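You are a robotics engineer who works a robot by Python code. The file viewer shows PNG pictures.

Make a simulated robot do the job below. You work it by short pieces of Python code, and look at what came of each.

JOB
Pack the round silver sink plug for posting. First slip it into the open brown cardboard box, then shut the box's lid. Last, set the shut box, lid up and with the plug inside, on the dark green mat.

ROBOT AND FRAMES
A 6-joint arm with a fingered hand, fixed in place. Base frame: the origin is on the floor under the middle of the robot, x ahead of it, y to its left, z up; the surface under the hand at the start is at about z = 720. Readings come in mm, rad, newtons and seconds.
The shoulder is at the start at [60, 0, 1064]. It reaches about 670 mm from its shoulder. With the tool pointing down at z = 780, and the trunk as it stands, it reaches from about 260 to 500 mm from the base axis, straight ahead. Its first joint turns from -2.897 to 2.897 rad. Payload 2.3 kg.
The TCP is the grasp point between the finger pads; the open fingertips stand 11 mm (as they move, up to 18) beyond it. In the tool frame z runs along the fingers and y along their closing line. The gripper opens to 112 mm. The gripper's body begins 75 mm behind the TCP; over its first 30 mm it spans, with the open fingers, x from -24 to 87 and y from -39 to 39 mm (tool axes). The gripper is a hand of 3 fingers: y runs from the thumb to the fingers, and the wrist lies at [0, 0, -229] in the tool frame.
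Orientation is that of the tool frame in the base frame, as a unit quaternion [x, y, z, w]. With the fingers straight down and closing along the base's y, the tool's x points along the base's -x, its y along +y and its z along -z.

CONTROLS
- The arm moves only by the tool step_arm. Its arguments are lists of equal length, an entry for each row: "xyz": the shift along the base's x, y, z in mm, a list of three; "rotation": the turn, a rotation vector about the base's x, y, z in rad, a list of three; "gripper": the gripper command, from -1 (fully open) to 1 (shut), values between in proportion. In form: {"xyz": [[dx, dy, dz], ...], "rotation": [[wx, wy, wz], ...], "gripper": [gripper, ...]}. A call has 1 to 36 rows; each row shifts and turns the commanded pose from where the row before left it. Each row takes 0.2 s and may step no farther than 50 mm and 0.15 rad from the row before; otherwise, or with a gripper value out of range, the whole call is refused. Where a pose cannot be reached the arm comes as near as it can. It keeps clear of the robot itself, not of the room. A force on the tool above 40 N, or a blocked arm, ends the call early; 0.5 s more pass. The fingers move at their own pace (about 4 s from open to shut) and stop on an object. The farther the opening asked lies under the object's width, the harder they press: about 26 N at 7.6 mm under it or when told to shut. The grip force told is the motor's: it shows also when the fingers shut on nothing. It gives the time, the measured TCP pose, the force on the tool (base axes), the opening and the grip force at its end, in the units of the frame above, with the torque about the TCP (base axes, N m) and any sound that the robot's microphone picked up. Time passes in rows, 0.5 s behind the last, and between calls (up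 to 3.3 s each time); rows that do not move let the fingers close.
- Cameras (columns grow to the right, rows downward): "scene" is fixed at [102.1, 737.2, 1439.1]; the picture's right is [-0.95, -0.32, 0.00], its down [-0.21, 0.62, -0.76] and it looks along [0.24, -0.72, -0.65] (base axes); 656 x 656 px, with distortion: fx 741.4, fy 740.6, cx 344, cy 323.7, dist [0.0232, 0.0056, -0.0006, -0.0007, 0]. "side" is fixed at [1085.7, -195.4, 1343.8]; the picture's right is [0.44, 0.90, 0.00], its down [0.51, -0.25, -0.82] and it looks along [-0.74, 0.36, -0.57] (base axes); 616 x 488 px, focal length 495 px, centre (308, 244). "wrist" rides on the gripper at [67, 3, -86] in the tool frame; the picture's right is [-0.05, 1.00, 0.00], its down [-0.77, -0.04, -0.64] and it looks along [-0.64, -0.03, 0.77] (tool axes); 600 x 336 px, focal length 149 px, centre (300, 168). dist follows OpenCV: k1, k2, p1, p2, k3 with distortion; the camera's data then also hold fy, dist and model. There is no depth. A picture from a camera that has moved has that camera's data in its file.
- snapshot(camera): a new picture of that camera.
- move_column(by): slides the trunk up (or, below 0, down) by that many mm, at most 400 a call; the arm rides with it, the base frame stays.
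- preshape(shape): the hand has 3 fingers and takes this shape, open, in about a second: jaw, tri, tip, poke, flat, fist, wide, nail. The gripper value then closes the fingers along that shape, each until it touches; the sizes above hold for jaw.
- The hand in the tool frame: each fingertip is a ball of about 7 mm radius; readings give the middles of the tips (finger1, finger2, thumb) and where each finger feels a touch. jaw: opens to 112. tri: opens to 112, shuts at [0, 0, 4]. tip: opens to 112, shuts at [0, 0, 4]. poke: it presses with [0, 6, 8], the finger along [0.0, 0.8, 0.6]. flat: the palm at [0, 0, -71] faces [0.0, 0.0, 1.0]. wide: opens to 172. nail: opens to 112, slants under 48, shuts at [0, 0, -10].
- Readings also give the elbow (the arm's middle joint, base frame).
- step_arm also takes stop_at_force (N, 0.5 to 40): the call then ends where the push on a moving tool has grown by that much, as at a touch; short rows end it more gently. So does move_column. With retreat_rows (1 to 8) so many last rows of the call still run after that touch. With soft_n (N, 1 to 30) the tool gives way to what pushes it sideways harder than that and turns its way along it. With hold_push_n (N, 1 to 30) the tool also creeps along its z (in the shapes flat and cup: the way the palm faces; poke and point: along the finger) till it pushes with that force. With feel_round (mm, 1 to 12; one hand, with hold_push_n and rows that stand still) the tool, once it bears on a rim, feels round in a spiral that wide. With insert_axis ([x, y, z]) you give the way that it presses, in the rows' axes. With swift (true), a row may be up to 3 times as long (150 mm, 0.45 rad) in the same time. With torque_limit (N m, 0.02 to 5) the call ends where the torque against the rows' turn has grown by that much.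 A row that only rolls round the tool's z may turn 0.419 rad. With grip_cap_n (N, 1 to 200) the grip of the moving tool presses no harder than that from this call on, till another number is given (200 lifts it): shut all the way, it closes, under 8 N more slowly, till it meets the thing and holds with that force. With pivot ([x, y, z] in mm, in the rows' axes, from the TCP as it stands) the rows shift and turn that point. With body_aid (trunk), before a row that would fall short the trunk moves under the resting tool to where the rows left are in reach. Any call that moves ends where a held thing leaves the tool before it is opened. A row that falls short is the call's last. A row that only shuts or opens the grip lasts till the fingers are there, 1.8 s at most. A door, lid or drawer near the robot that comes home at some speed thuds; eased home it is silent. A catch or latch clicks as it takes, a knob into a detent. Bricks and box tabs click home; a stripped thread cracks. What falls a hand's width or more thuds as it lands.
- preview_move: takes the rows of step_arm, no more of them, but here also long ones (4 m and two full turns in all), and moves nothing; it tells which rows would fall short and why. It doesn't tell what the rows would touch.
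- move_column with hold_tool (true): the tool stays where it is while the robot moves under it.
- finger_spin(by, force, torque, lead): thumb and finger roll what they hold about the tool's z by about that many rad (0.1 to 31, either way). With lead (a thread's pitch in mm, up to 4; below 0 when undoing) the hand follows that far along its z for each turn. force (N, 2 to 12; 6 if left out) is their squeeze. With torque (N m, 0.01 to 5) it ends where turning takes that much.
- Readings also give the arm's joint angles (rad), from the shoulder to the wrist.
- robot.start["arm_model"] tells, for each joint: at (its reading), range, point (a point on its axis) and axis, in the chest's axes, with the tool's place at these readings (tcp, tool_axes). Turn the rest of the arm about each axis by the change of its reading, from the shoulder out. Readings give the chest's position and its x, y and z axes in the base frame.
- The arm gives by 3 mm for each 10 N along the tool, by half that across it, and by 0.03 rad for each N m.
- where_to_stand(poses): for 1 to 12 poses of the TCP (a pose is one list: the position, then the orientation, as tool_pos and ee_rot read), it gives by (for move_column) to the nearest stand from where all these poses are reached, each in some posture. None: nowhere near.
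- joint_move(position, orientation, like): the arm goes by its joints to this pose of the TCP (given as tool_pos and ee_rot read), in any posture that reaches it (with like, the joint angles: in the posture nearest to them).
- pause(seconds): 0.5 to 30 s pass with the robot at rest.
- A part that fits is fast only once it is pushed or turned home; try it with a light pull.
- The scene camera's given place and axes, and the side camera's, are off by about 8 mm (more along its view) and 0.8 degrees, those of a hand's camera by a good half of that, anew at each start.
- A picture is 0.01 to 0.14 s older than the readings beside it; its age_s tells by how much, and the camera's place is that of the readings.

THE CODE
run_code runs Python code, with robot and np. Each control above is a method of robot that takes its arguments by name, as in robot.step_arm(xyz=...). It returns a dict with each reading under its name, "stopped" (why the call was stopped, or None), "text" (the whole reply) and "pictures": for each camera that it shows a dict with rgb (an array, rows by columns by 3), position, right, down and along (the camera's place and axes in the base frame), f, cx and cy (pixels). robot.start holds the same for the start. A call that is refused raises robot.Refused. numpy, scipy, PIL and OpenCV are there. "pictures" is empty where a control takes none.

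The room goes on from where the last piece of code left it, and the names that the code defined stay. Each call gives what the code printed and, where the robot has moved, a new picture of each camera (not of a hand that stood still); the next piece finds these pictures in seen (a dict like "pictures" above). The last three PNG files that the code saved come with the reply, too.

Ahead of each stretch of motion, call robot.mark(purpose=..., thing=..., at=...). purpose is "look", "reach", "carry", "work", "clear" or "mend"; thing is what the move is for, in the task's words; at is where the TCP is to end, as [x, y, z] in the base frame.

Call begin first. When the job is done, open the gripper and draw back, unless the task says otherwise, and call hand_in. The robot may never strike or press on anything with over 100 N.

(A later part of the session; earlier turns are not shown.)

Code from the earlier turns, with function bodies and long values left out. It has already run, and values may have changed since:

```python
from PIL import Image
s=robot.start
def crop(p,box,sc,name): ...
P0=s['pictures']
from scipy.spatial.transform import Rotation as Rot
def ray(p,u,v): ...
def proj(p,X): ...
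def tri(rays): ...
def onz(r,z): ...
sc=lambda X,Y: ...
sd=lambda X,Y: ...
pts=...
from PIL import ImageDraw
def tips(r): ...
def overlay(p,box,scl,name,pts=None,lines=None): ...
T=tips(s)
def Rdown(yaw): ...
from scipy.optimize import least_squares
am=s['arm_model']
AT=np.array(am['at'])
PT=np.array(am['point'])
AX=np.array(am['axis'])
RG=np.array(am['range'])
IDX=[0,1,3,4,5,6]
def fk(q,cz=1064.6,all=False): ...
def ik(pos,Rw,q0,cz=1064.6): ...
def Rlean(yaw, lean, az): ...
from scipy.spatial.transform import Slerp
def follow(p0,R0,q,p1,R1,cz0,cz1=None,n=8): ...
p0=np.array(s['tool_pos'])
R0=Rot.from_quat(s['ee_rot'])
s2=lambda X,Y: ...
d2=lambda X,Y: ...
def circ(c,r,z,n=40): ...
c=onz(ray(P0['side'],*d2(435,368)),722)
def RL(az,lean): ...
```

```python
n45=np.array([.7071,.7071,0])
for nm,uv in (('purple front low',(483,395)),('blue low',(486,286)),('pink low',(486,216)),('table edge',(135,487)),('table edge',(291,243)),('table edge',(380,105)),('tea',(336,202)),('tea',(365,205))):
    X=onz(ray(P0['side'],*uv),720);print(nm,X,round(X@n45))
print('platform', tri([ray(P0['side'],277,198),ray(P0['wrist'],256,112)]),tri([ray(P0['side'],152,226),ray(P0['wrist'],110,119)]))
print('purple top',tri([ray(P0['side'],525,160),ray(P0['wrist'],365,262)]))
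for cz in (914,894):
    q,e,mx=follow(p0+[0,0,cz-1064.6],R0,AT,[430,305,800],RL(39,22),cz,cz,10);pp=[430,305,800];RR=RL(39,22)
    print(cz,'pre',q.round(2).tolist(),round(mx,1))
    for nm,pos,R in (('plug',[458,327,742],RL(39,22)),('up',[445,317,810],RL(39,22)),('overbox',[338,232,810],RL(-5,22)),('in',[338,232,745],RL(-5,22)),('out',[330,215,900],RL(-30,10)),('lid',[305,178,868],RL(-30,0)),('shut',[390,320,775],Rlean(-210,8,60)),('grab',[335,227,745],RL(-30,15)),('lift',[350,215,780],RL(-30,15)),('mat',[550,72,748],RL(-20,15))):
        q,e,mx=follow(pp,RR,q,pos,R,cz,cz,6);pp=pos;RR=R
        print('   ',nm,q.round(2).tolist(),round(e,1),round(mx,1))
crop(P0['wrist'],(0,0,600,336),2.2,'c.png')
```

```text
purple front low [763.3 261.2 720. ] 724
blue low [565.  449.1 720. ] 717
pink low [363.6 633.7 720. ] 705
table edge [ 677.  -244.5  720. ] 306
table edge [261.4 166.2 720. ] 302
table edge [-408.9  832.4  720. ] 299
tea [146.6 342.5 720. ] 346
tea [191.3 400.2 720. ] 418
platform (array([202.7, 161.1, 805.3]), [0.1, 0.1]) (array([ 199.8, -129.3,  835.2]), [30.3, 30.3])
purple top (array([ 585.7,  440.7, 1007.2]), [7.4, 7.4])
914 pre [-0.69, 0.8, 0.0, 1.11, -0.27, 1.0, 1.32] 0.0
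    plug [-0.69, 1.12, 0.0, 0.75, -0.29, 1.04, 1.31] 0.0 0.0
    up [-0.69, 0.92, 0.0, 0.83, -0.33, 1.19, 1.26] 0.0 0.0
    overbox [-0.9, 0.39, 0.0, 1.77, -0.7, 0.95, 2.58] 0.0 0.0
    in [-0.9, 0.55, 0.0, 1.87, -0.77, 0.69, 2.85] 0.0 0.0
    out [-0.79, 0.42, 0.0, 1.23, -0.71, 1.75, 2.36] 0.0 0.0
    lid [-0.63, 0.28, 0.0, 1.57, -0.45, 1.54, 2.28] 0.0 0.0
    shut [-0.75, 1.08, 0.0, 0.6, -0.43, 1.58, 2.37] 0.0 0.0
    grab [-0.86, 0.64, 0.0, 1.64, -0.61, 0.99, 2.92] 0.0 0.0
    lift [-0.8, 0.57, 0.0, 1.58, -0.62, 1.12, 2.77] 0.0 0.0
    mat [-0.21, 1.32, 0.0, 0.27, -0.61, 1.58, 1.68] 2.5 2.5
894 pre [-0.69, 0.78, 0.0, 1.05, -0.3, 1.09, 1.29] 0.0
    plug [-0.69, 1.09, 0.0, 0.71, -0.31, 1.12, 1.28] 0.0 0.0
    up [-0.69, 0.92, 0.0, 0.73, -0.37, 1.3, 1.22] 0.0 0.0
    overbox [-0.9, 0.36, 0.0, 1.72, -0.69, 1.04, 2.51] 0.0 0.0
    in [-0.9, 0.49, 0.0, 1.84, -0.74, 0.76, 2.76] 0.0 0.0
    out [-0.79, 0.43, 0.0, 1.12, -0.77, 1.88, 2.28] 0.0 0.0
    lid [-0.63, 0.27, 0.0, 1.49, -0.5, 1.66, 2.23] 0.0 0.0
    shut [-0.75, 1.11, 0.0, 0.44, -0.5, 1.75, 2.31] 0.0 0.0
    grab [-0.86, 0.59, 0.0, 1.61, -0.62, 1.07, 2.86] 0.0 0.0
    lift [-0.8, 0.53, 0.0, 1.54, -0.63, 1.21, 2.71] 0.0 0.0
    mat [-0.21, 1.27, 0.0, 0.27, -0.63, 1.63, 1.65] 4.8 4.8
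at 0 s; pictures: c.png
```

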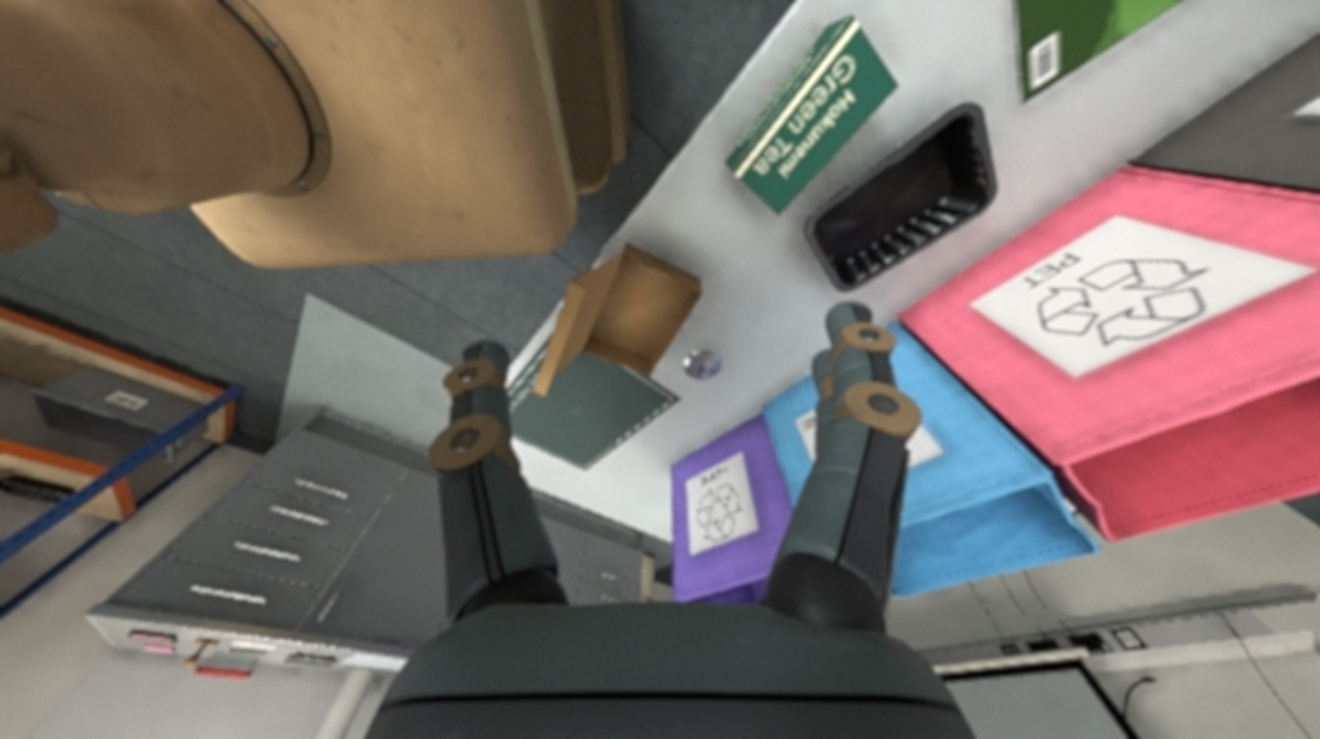

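```python
from scipy.interpolate import CubicSpline
from scipy.spatial.transform import RotationSpline
last=s; G=-1.0
def pose(r=None):
    r=r or last
    return np.array(r['tool_pos'],float),Rot.from_quat(r['ee_rot'])
def plan(wps,g=None,v=25,w=0.11,start=None,gfrac=(0,1),nmin=3):
    p,R=start or pose()
    Ps=[p]+[np.array(a,float) for a,b in wps];Rs=[R]
    for a,b in wps: Rs.append(b if b is not None else Rs[-1])
    T=np.r_[0,np.cumsum([max(np.linalg.norm(Ps[i+1]-Ps[i])/v,(Rs[i+1]*Rs[i].inv()).magnitude()/w,1e-3) for i in range(len(wps))])]
    cs=CubicSpline(T,Ps,bc_type='natural');rs=Slerp(T,Rot.concatenate(Rs))
    n=max(nmin,int(np.ceil(T[-1]))+2)
    wt=np.minimum(1,np.minimum(np.arange(1,n+1),np.arange(n,0,-1))/3.)
    tt=np.clip(np.r_[0,np.cumsum(wt)]/wt.sum()*T[-1],0,T[-1])
    pp=cs(tt);rr=rs(tt)
    g=G if g is None else g
    gg=G+(g-G)*np.clip((np.arange(1,n+1)/n-gfrac[0])/(gfrac[1]-gfrac[0]),0,1)
    return dict(xyz=np.diff(pp,axis=0).tolist(),rotation=[(rr[i+1]*rr[i].inv()).as_rotvec().tolist() for i in range(n)],gripper=[float(x) for x in gg])
def run(rows,**k):
    global last,G
    last=robot.step_arm(**rows,**k);G=rows['gripper'][-1];print(last['text']);return last
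gap=lambda mm,full=112:1-2*mm/full
Rg=RL(39,22);zg=Rg.apply([0,0,1])
knob=np.array([458,327.5,739.])
pre=knob-8*zg-np.array([12*np.cos(.68),12*np.sin(.68),-38]);print(pre)
robot.mark(purpose='reach',thing='round silver sink plug',at=pre.tolist())
last=robot.move_column(by=-140);print(last['text'])
rows=plan([([300,305,890],Slerp([0,1],Rot.concatenate([pose()[1],Rg]))(0.55)),(pre,Rg)],g=gap(48),w=0.125)
pv=robot.preview_move(**rows);print(len(rows['xyz']),pv['text'])
```

```text
[446.3 318.1 784.4]
time: 2.3
tool_pos: [149.0, 271.0, 949.1]
ee_rot: [0.0, 1.0, -0.002, 0.0]
contact_force: [-0.4, 0.6, -1.0]
moment: [0.03, -0.01, -0.02]
finger_gap: 112.0
grip_force: 0.0
shape: jaw
fingertips: [[9.7, 62.5, 5.1], [-10.5, 61.5, 4.3], [-0.4, -62.3, 4.5]]
joint angles: [-1.25, 0.195, 0.0, 1.344, -0.639, 1.955, -0.96]
elbow: [83.9, 69.7, 1143.0]
trunk travel left (down, up): [-279.0, 311.0]
chest position: [-1.5, 2.3, 923.8]
chest axes: [[1.0, 0.0, 0.001], [0.0, 1.0, -0.0019], [-0.001, 0.0019, 1.0]]
22 every row is in reach
fingertips at the last pose, as now bent (base frame): [[495.0, 277.0, 784.0], [480.0, 265.0, 776.0], [409.0, 368.0, 780.0]]
at 2 s; pictures: scene, wrist, side
```

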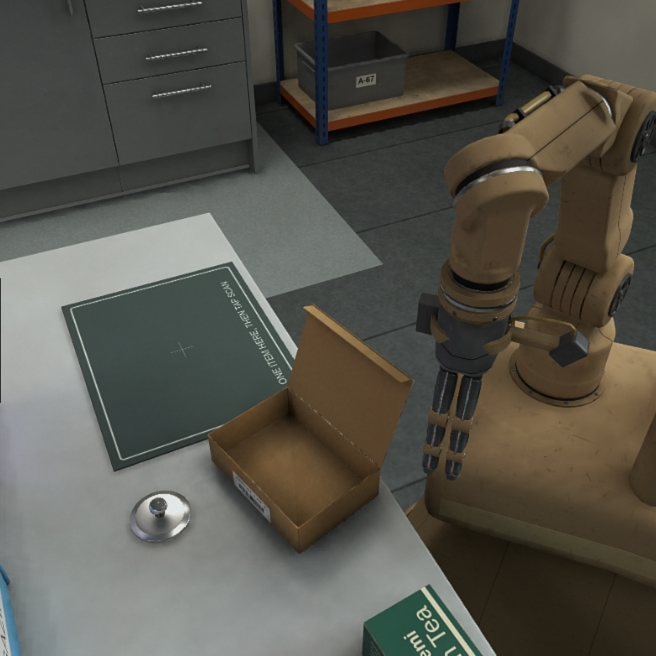

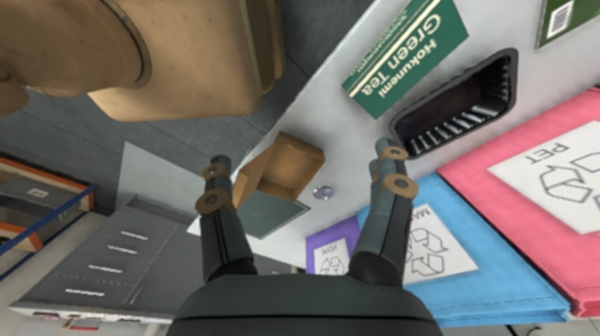

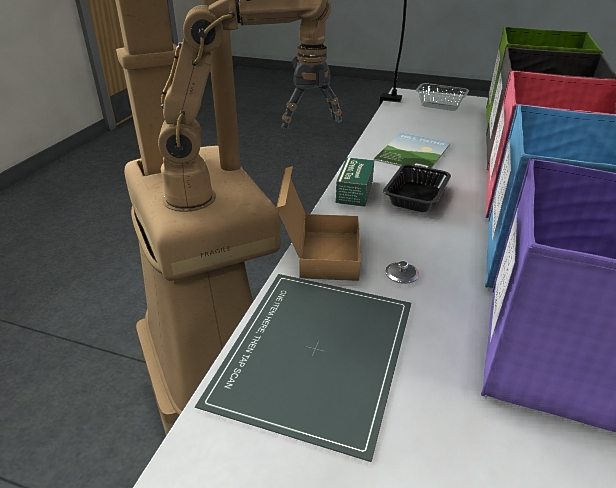

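```python
H=[(s,P0),(last,seen)]
run(rows)
def snap():
    P={}
    for c in ('scene','side','wrist'): P[c]=robot.snapshot(camera=c)['pictures'][c]
    H.append((last,P));return P
def around(P,cam,X,half,scl,name,pts=None,lines=None):
    u,v=proj(P[cam],X)[0];box=(int(u-half),int(v-half),int(u-half)+2*half,int(v-half)+2*half)
    overlay(P[cam],box,scl,name,pts,lines);print(cam,box,scl);return box
def pluglines(c,z0=720): return [circ(c,33.5,z0+2),circ(c,10,z0+18),circ(c,9,z0+24)]
P=snap();T=tips(last);print(T)
L=pluglines([458,327.5],719)
around(P,'scene',[452,322,760],65,8,'a.png',T,L);around(P,'side',[452,322,760],40,12,'b.png',T,L);around(P,'wrist',[452,322,750],70,7,'c.png',T,L)
```

```text
time: 7.6
tool_pos: [446.5, 318.2, 783.6]
ee_rot: [0.925, 0.328, 0.18, -0.062]
contact_force: [-0.2, -0.8, 0.1]
moment: [0.0, 0.02, -0.02]
finger_gap: 47.3
grip_force: 0.0
shape: jaw
fingertips: [[10.5, 30.1, 4.9], [-9.3, 29.8, 5.4], [1.0, -32.0, 3.9]]
joint angles: [-0.686, 0.953, 0.0, 0.923, -0.279, 1.028, 1.304]
elbow: [217.3, 130.4, 1031.7]
joints allow a turn about the tool's z of: [1.571, -4.189]
trunk travel left (down, up): [-279.0, 311.0]
chest position: [0.0, 1.2, 922.2]
chest axes: [[1.0, 0.0, 0.0003], [0.0, 1.0, -0.0021], [-0.0003, 0.0021, 1.0]]
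[[474.4 302.1 783.1]
 [460.1 290.9 775.2]
 [428.2 344.6 780.2]]
scene (99, 425, 229, 555) 8
side (361, 215, 441, 295) 12
wrist (230, 78, 370, 218) 7
at 8 s; pictures: scene, wrist, side, a.png, b.png, c.png
```

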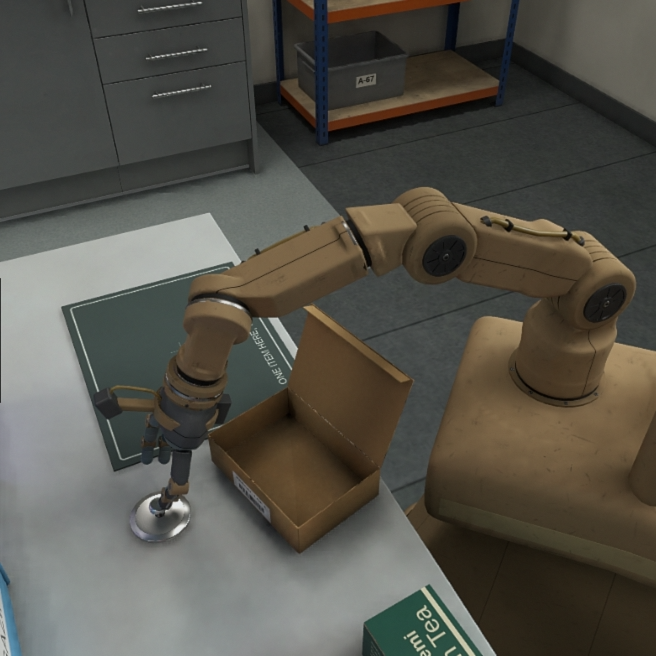

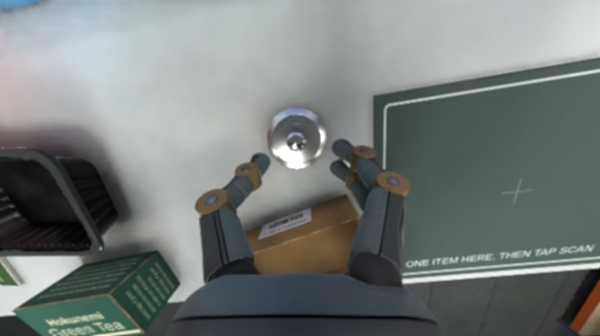

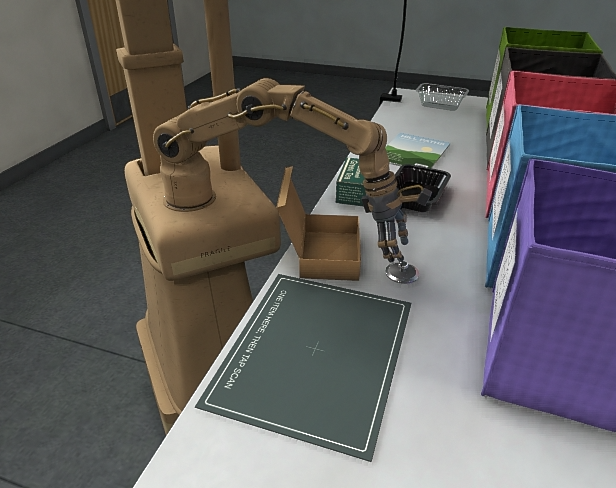

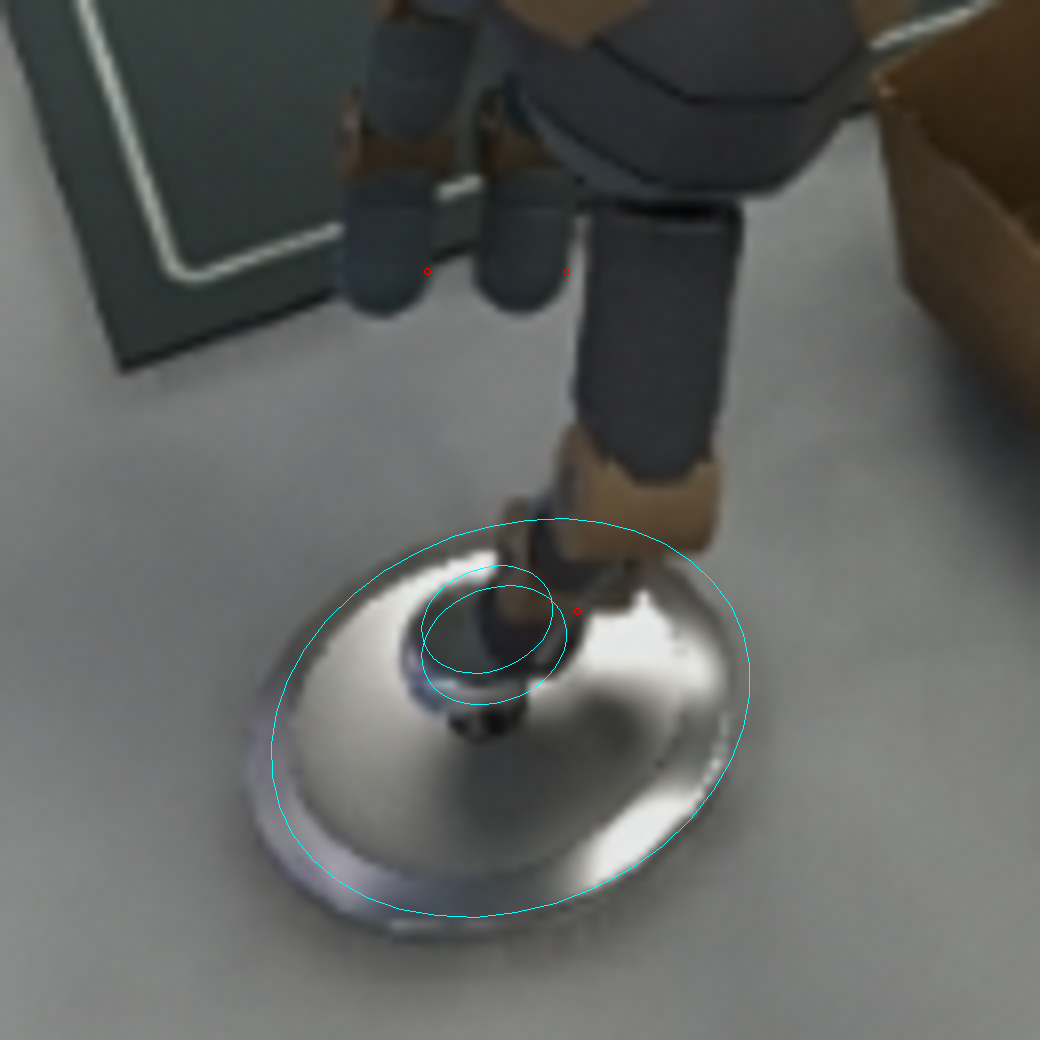

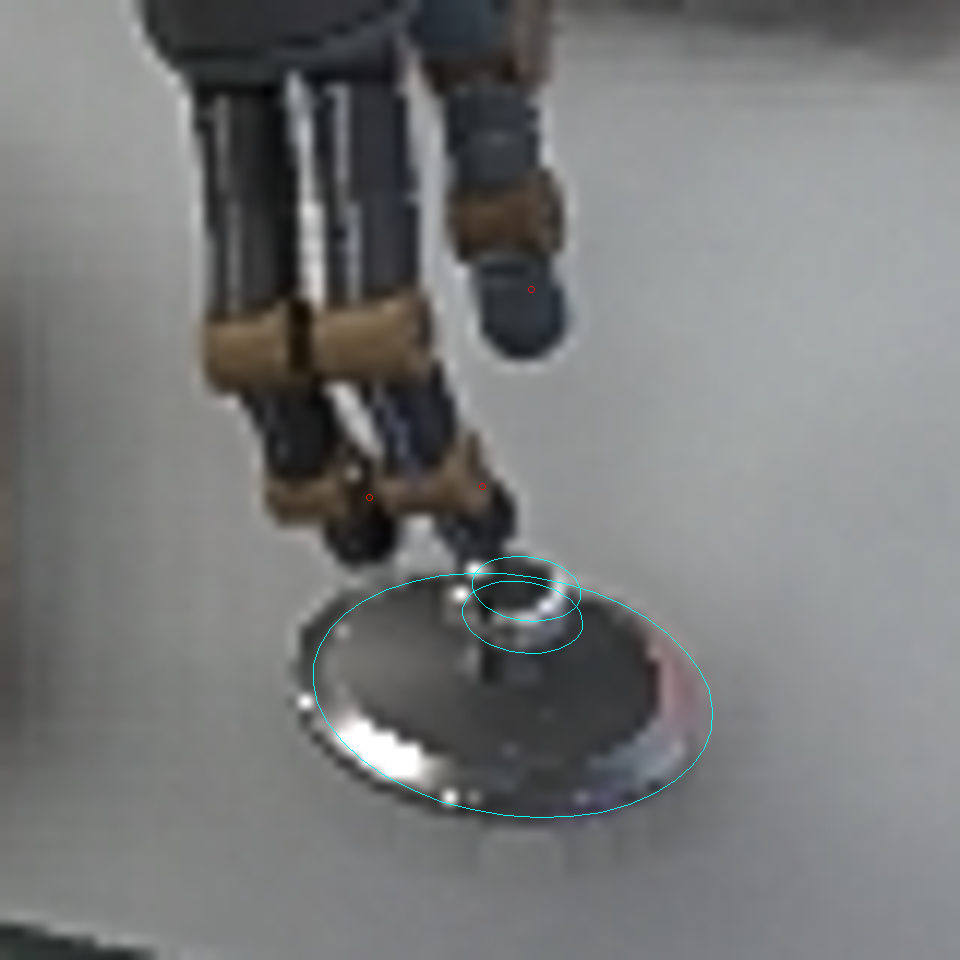

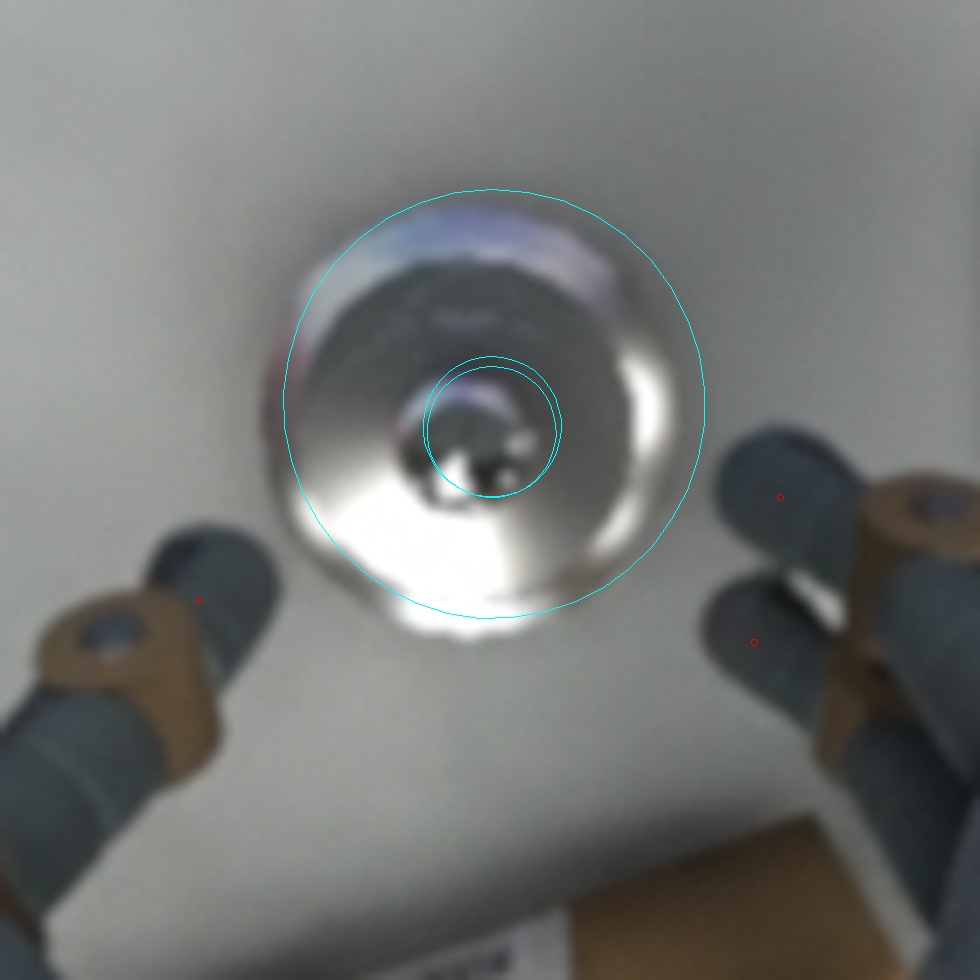

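```python
off={'scene':np.array([-46,5])/8,'side':np.array([-8,31])/12,'wrist':np.array([6,-10])/7}
def cray(P,c,uv): return ray(P[c],*(np.array(uv)-off[c]))
w2=lambda X,Y:(230+X/7-.5,78+Y/7-.5)
for nm,a,b,c in (('knobtop',s2(458,290),d2(452,215),w2(462,447)),('rim',s2(482,434),d2(435,368),w2(470,420))):
    rs=[cray(P,'scene',a),cray(P,'side',b),cray(P,'wrist',c)]
    print(nm,*tri(rs[:2]),*tri(rs))
for k,(a,b) in pts.items(): print(k,*tri([cray(P,'scene',a),cray(P,'side',b)]))
print('cross',tri([cray(P,'scene',sc(252,243)),cray(P,'side',(314.5,349)),cray(P,'wrist',(516.5,190.5))]))
print('m1',tri([cray(P,'scene',pts['m1'][0]),cray(P,'side',pts['m1'][1]),cray(P,'wrist',(372.5,95))]))
```

```text
knobtop [451.4 329.3 746. ] [0.0, 0.0] [452.  329.4 746. ] [0.5, 0.4, 0.9]
rim [452.9 329.1 722.6] [0.2, 0.2] [453.1 329.5 722.6] [0.2, 0.7, 0.9]
A [432.3 237.8 769.5] [0.7, 0.7]
B [372.4 135.8 768.7] [0.8, 0.8]
C [226.2 219.7 768. ] [0.3, 0.3]
D [285.6 322.1 768.2] [0.3, 0.3]
Ab [432.9 237.7 721.5] [0.3, 0.3]
Lm [350.  100.4 882.4] [1.3, 1.3]
Lt [204.6 185.2 882.7] [0.7, 0.7]
Fm [355.9 114.4 886.5] [1.4, 1.4]
Ft [215.1 195.9 887.3] [0.5, 0.5]
knob [452.2 328.8 745.8] [0.2, 0.2]
m1 [537.  290.5 723.1] [0.5, 0.5]
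m2 [777.7  48.9 725.7] [4.1, 4.1]
m3 [ 583.7 -142.2  721.7] [4.4, 4.4]
cross (array([561.8,  73.4, 721.8]), [2.9, 1.0, 2.3])
m1 (array([535.7, 291.8, 722.4]), [1.9, 0.8, 1.9])
at 8 s; pictures: none, as the robot has not moved
```

```python
head=np.array([452.5,329.3,742.7])
gp=head-Rg.apply([0.6,0.8,1.8]);print(gp)
robot.mark(purpose='reach',thing='round silver sink plug',at=gp.tolist())
rows=plan([(gp,Rg)],g=gap(36),v=10)
run(rows,stop_at_force=6)
if not last['stopped']:
    run(dict(xyz=[[0,0,0]]*3,rotation=[[0,0,0]]*3,gripper=[1,1,1]),grip_cap_n=12)
P=snap();T=tips(last);print(T)
around(P,'scene',[455,327,745],65,8,'a.png');around(P,'side',[455,327,745],40,12,'b.png');around(P,'wrist',[455,327,735],70,7,'c.png')
```

```text
[451.  329.1 744.1]
time: 9.9
tool_pos: [451.6, 328.2, 744.7]
ee_rot: [0.925, 0.328, 0.18, -0.062]
contact_force: [-0.1, 0.2, -0.1]
moment: [-0.01, -0.02, 0.0]
finger_gap: 36.4
grip_force: 0.0
shape: jaw
fingertips: [[11.2, 24.9, 4.8], [-10.1, 25.2, 4.7], [0.4, -26.3, 2.8]]
joint angles: [-0.7, 1.084, 0.0, 0.85, -0.267, 0.962, 1.34]
elbow: [224.6, 140.8, 1003.5]
joints allow a turn about the tool's z of: [1.571, -4.363]
trunk travel left (down, up): [-279.0, 311.0]
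chest position: [0.0, 1.3, 922.2]
chest axes: [[1.0, 0.0, 0.0002], [0.0, 1.0, -0.0021], [-0.0002, 0.0021, 1.0]]
time: 11.7
tool_pos: [451.6, 328.1, 744.6]
ee_rot: [0.925, 0.328, 0.18, -0.062]
contact_force: [0.8, 0.5, -0.1]
mean force: [0.29, 0.1, 0.11]
moment: [0.02, 0.0, -0.02]
finger_gap: 13.7
grip_force: 8.3
shape: jaw
fingertips: [[10.1, 12.0, 3.3], [-9.8, 13.1, 4.6], [-0.3, -14.9, 2.2]]
touch: [[6.3, 8.4, 3.3], [-6.7, 10.7, 2.8], [-1.1, -9.2, 2.7]]
joint angles: [-0.7, 1.084, 0.0, 0.85, -0.267, 0.962, 1.34]
elbow: [224.6, 140.8, 1003.5]
joints allow a turn about the tool's z of: [1.571, -4.363]
trunk travel left (down, up): [-279.0, 311.0]
chest position: [0.0, 1.3, 922.2]
chest axes: [[1.0, 0.0, 0.0002], [0.0, 1.0, -0.0022], [-0.0002, 0.0022, 1.0]]
[[467.4 325.5 745.4]
 [454.1 313.3 736.7]
 [442.6 340.  742.4]]
scene (96, 436, 226, 566) 8
side (363, 222, 443, 302) 12
wrist (233, 87, 373, 227) 7
at 12 s; pictures: scene, wrist, side, a.png, b.png, c.png
```

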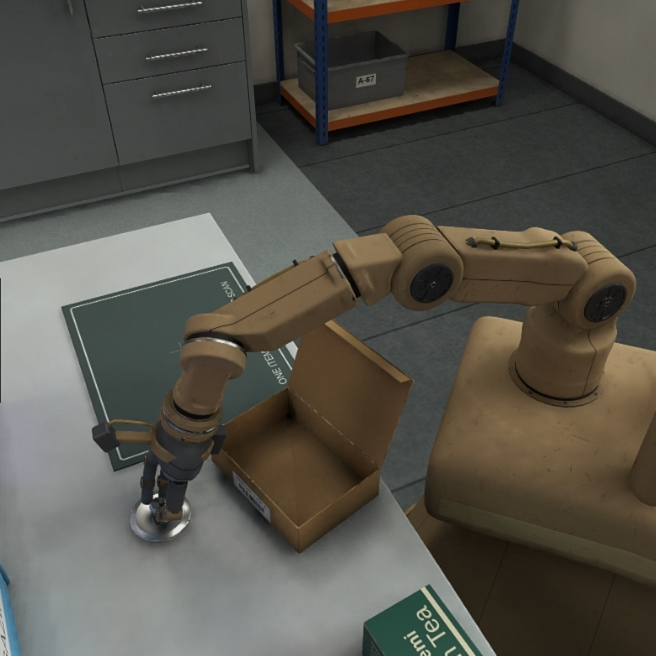

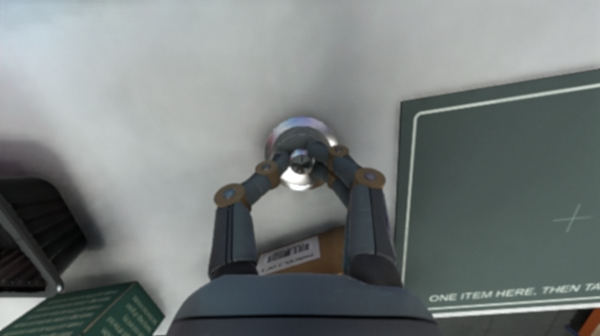

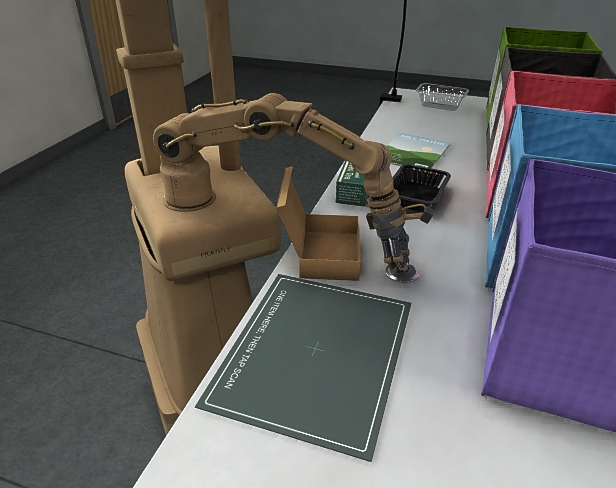

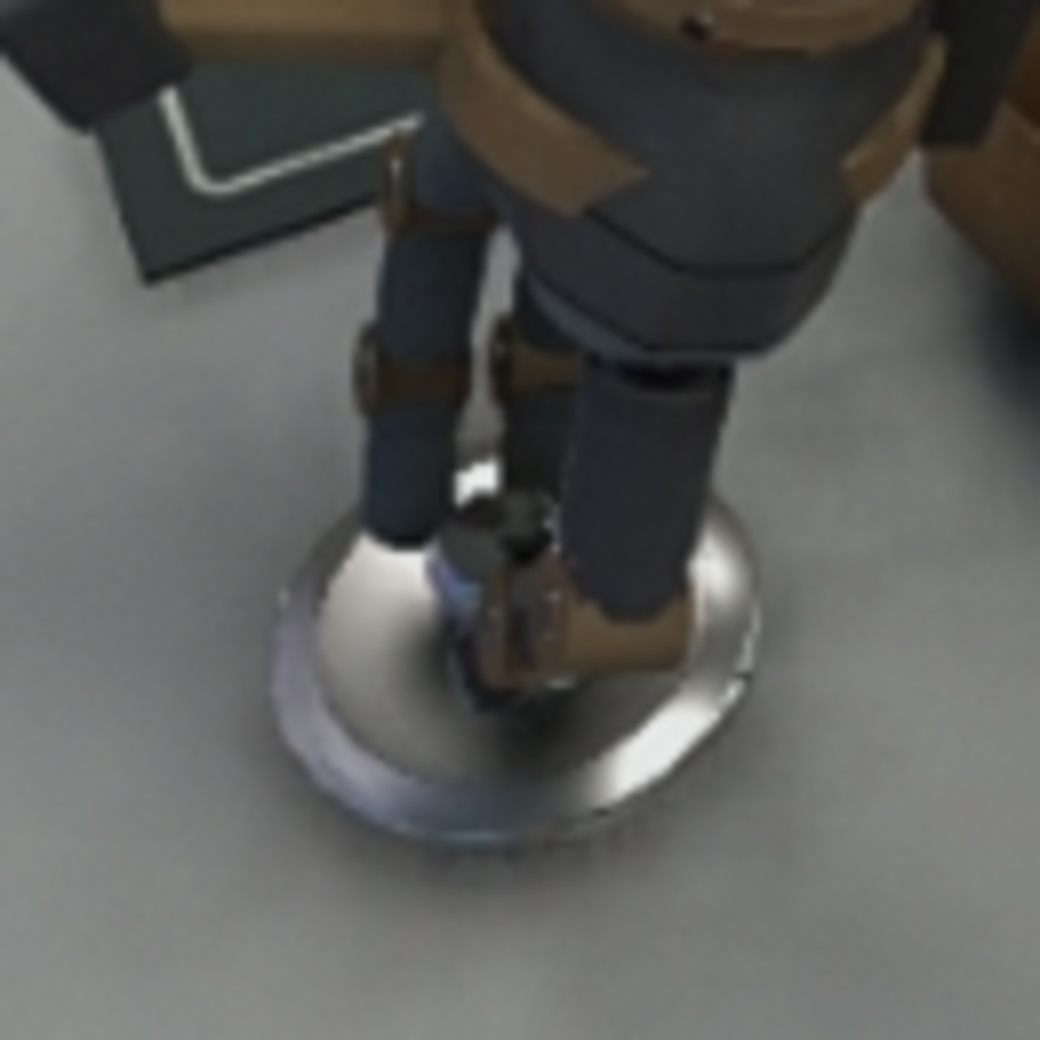

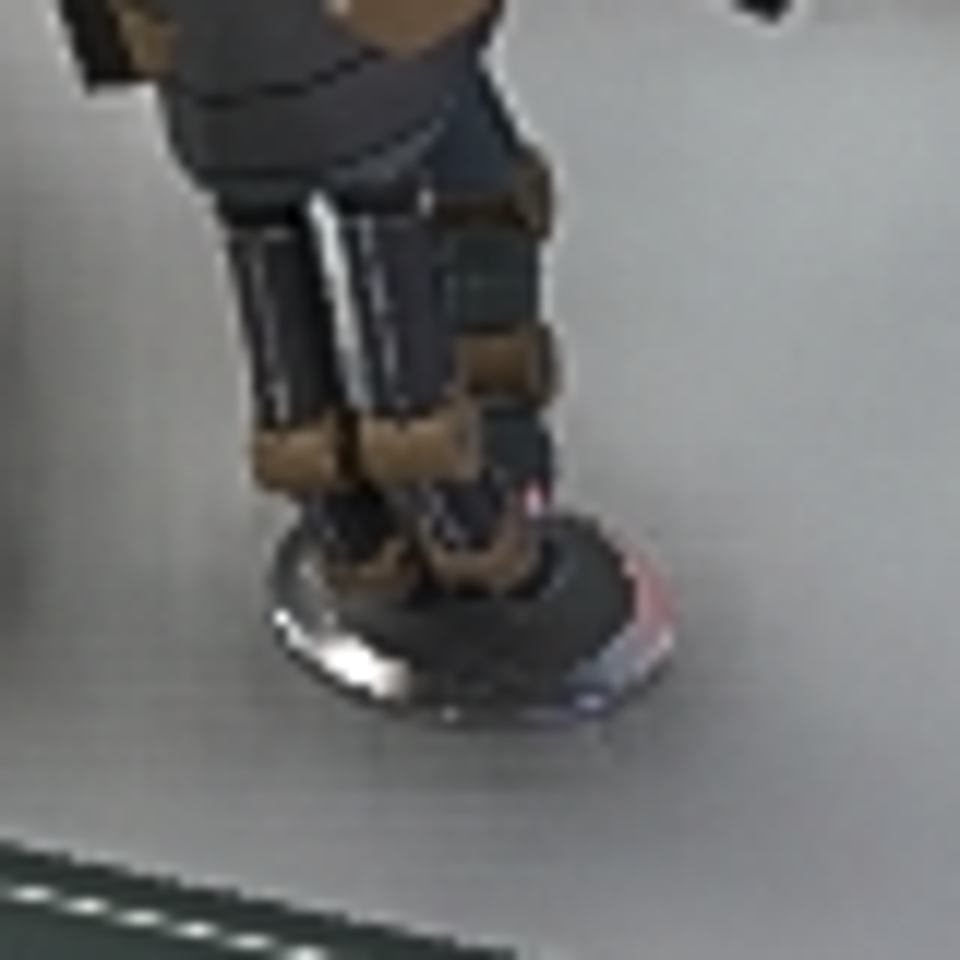

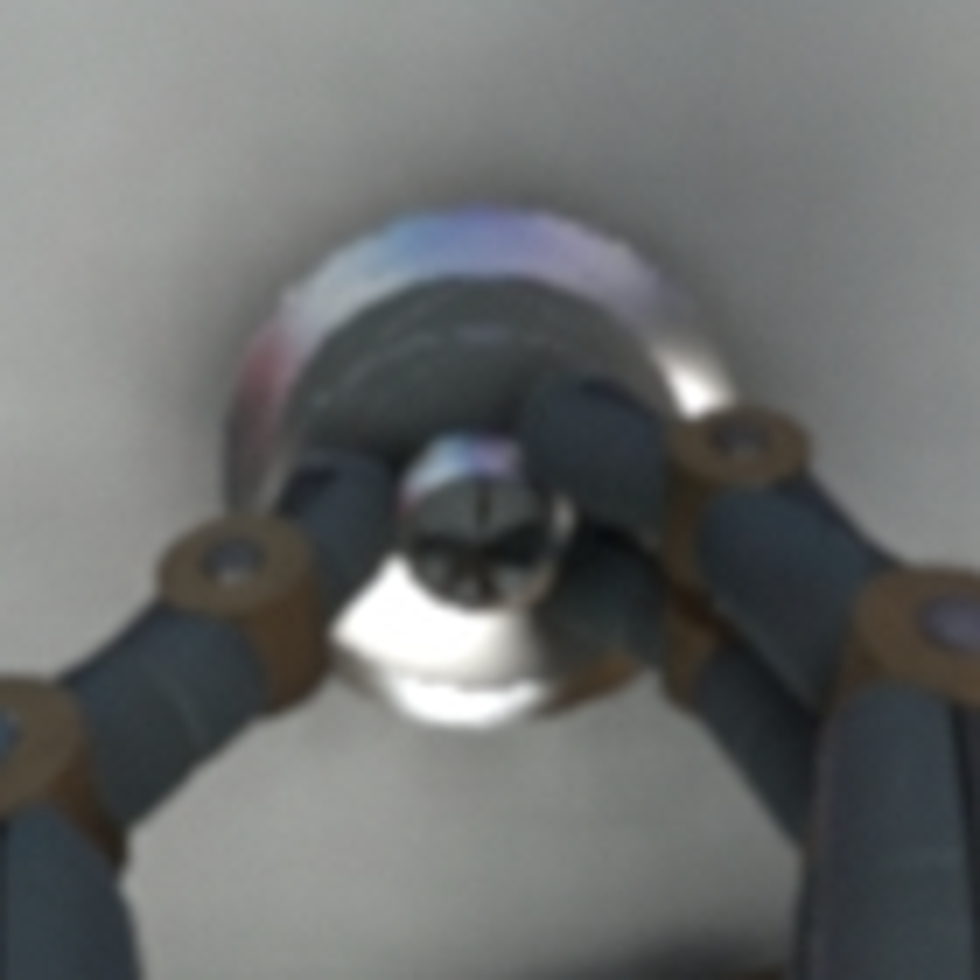

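```python
def uvs(box,scl,L): return [(box[0]+x/scl-.5,box[1]+y/scl-.5) for x,y in L]
def fitdisc(P,obs,c0,r=33.7):
    def f(x):
        n=np.array([x[3],x[4],1]);n/=np.linalg.norm(n);res=[]
        for cam,L in obs.items():
            for uv in L:
                o,d=cray(P,cam,uv);X=o+d*((x[:3]-o)@n)/(d@n);res.append(np.linalg.norm(X-x[:3])-x[5])
        return res
    r=least_squares(f,np.r_[c0,0,0,r]);n=np.array([r.x[3],r.x[4],1]);n/=np.linalg.norm(n)
    return r.x[:3],n,r.x[5],np.std(r.fun)
obs={'scene':uvs((96,436),8,[(272,660),(285,735),(350,805),(480,840),(600,815),(700,745),(758,630),(745,555),(715,495),(345,515),(285,590)]),
'side':uvs((363,222),12,[(268,590),(285,640),(350,690),(450,718),(540,725),(620,705),(675,640),(660,580),(600,525),(290,540)]),
'wrist':uvs((233,87),7,[(222,460),(240,360),(290,290),(380,230),(480,207),(580,222),(670,285),(730,390),(470,722),(390,700),(580,700)])}
c,n,r,e=fitdisc(P,obs,[453,329,723]);print(c,n.round(3).tolist(),r,e,np.degrees(np.arccos(n[2])),np.degrees(np.arctan2(n[1],n[0])))
p,R=pose();print(R.inv().apply(c-p),R.inv().apply(n).round(3).tolist())
```

```text
[452.2 328.4 724.4] [-0.018, 0.001, 1.0] 33.43805026002548 1.055267271291346 1.011626605212957 177.41393067175426
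[-6.9  0.1 19. ] [0.362, -0.008, -0.932]
at 12 s; pictures: none, as the robot has not moved
```

```python
BX={k:tri([cray(P,'scene',pts[k][0]),cray(P,'side',pts[k][1])])[0] for k in pts}
bc=(BX['A']+BX['B']+BX['C']+BX['D'])/4
nf=BX['A']+BX['D']-BX['B']-BX['C'];nf[2]=0;nf/=np.linalg.norm(nf);ul=np.array([nf[1],-nf[0],0]);ez=np.array([0,0,1.])
print(bc,np.degrees(np.arctan2(nf[1],nf[0])))
Rb=RL(-3,22)
tgt=bc+4*nf;tgt[2]=800
robot.mark(purpose='carry',thing='round silver sink plug',at=[tgt[0],tgt[1],747])
rows=plan([([449,326,775],Rg),([425,305,812],RL(33,22)),([365,257,820],RL(10,22)),(tgt,Rb)],v=16,w=0.08)
pv=robot.preview_move(**rows);print(len(rows['xyz']),pv['text'])
if 'every row' in pv['text']:
    run(rows)
    P=snap();T=tips(last);p,R=pose()
    around(P,'scene',p,110,5,'a.png');around(P,'side',p,70,7,'b.png');around(P,'wrist',p,100,5,'c.png')
```

```text
[329.1 228.8 768.6] 59.765560167954696
15 every row is in reach
fingertips at the last pose, as now bent (base frame): [[341.0, 221.0, 800.0], [323.0, 221.0, 793.0], [333.0, 248.0, 797.0]]
time: 15.1
tool_pos: [331.6, 232.8, 800.1]
ee_rot: [0.981, -0.027, 0.191, 0.005]
contact_force: [-1.0, 0.1, -0.4]
moment: [0.0, 0.0, 0.01]
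finger_gap: 14.4
grip_force: 8.1
shape: jaw
fingertips: [[10.1, 11.1, 4.3], [-9.8, 13.1, 4.6], [-0.3, -14.9, 2.2]]
touch: [[5.7, 8.3, 1.6], [-7.5, 10.2, 3.1], [-1.5, -10.5, 1.8]]
joint angles: [-0.901, 0.403, 0.0, 1.847, -0.698, 0.834, 2.644]
elbow: [130.3, 90.5, 1120.5]
joints allow a turn about the tool's z of: [0.349, -5.585]
trunk travel left (down, up): [-279.0, 311.0]
chest position: [-0.4, 1.1, 922.2]
chest axes: [[1.0, 0.0, 0.0007], [0.0, 1.0, -0.0019], [-0.0007, 0.0019, 1.0]]
scene (183, 324, 403, 544) 5
side (263, 150, 403, 290) 7
wrist (200, 64, 400, 264) 5
at 15 s; pictures: scene, wrist, side, a.png, b.png, c.png
```

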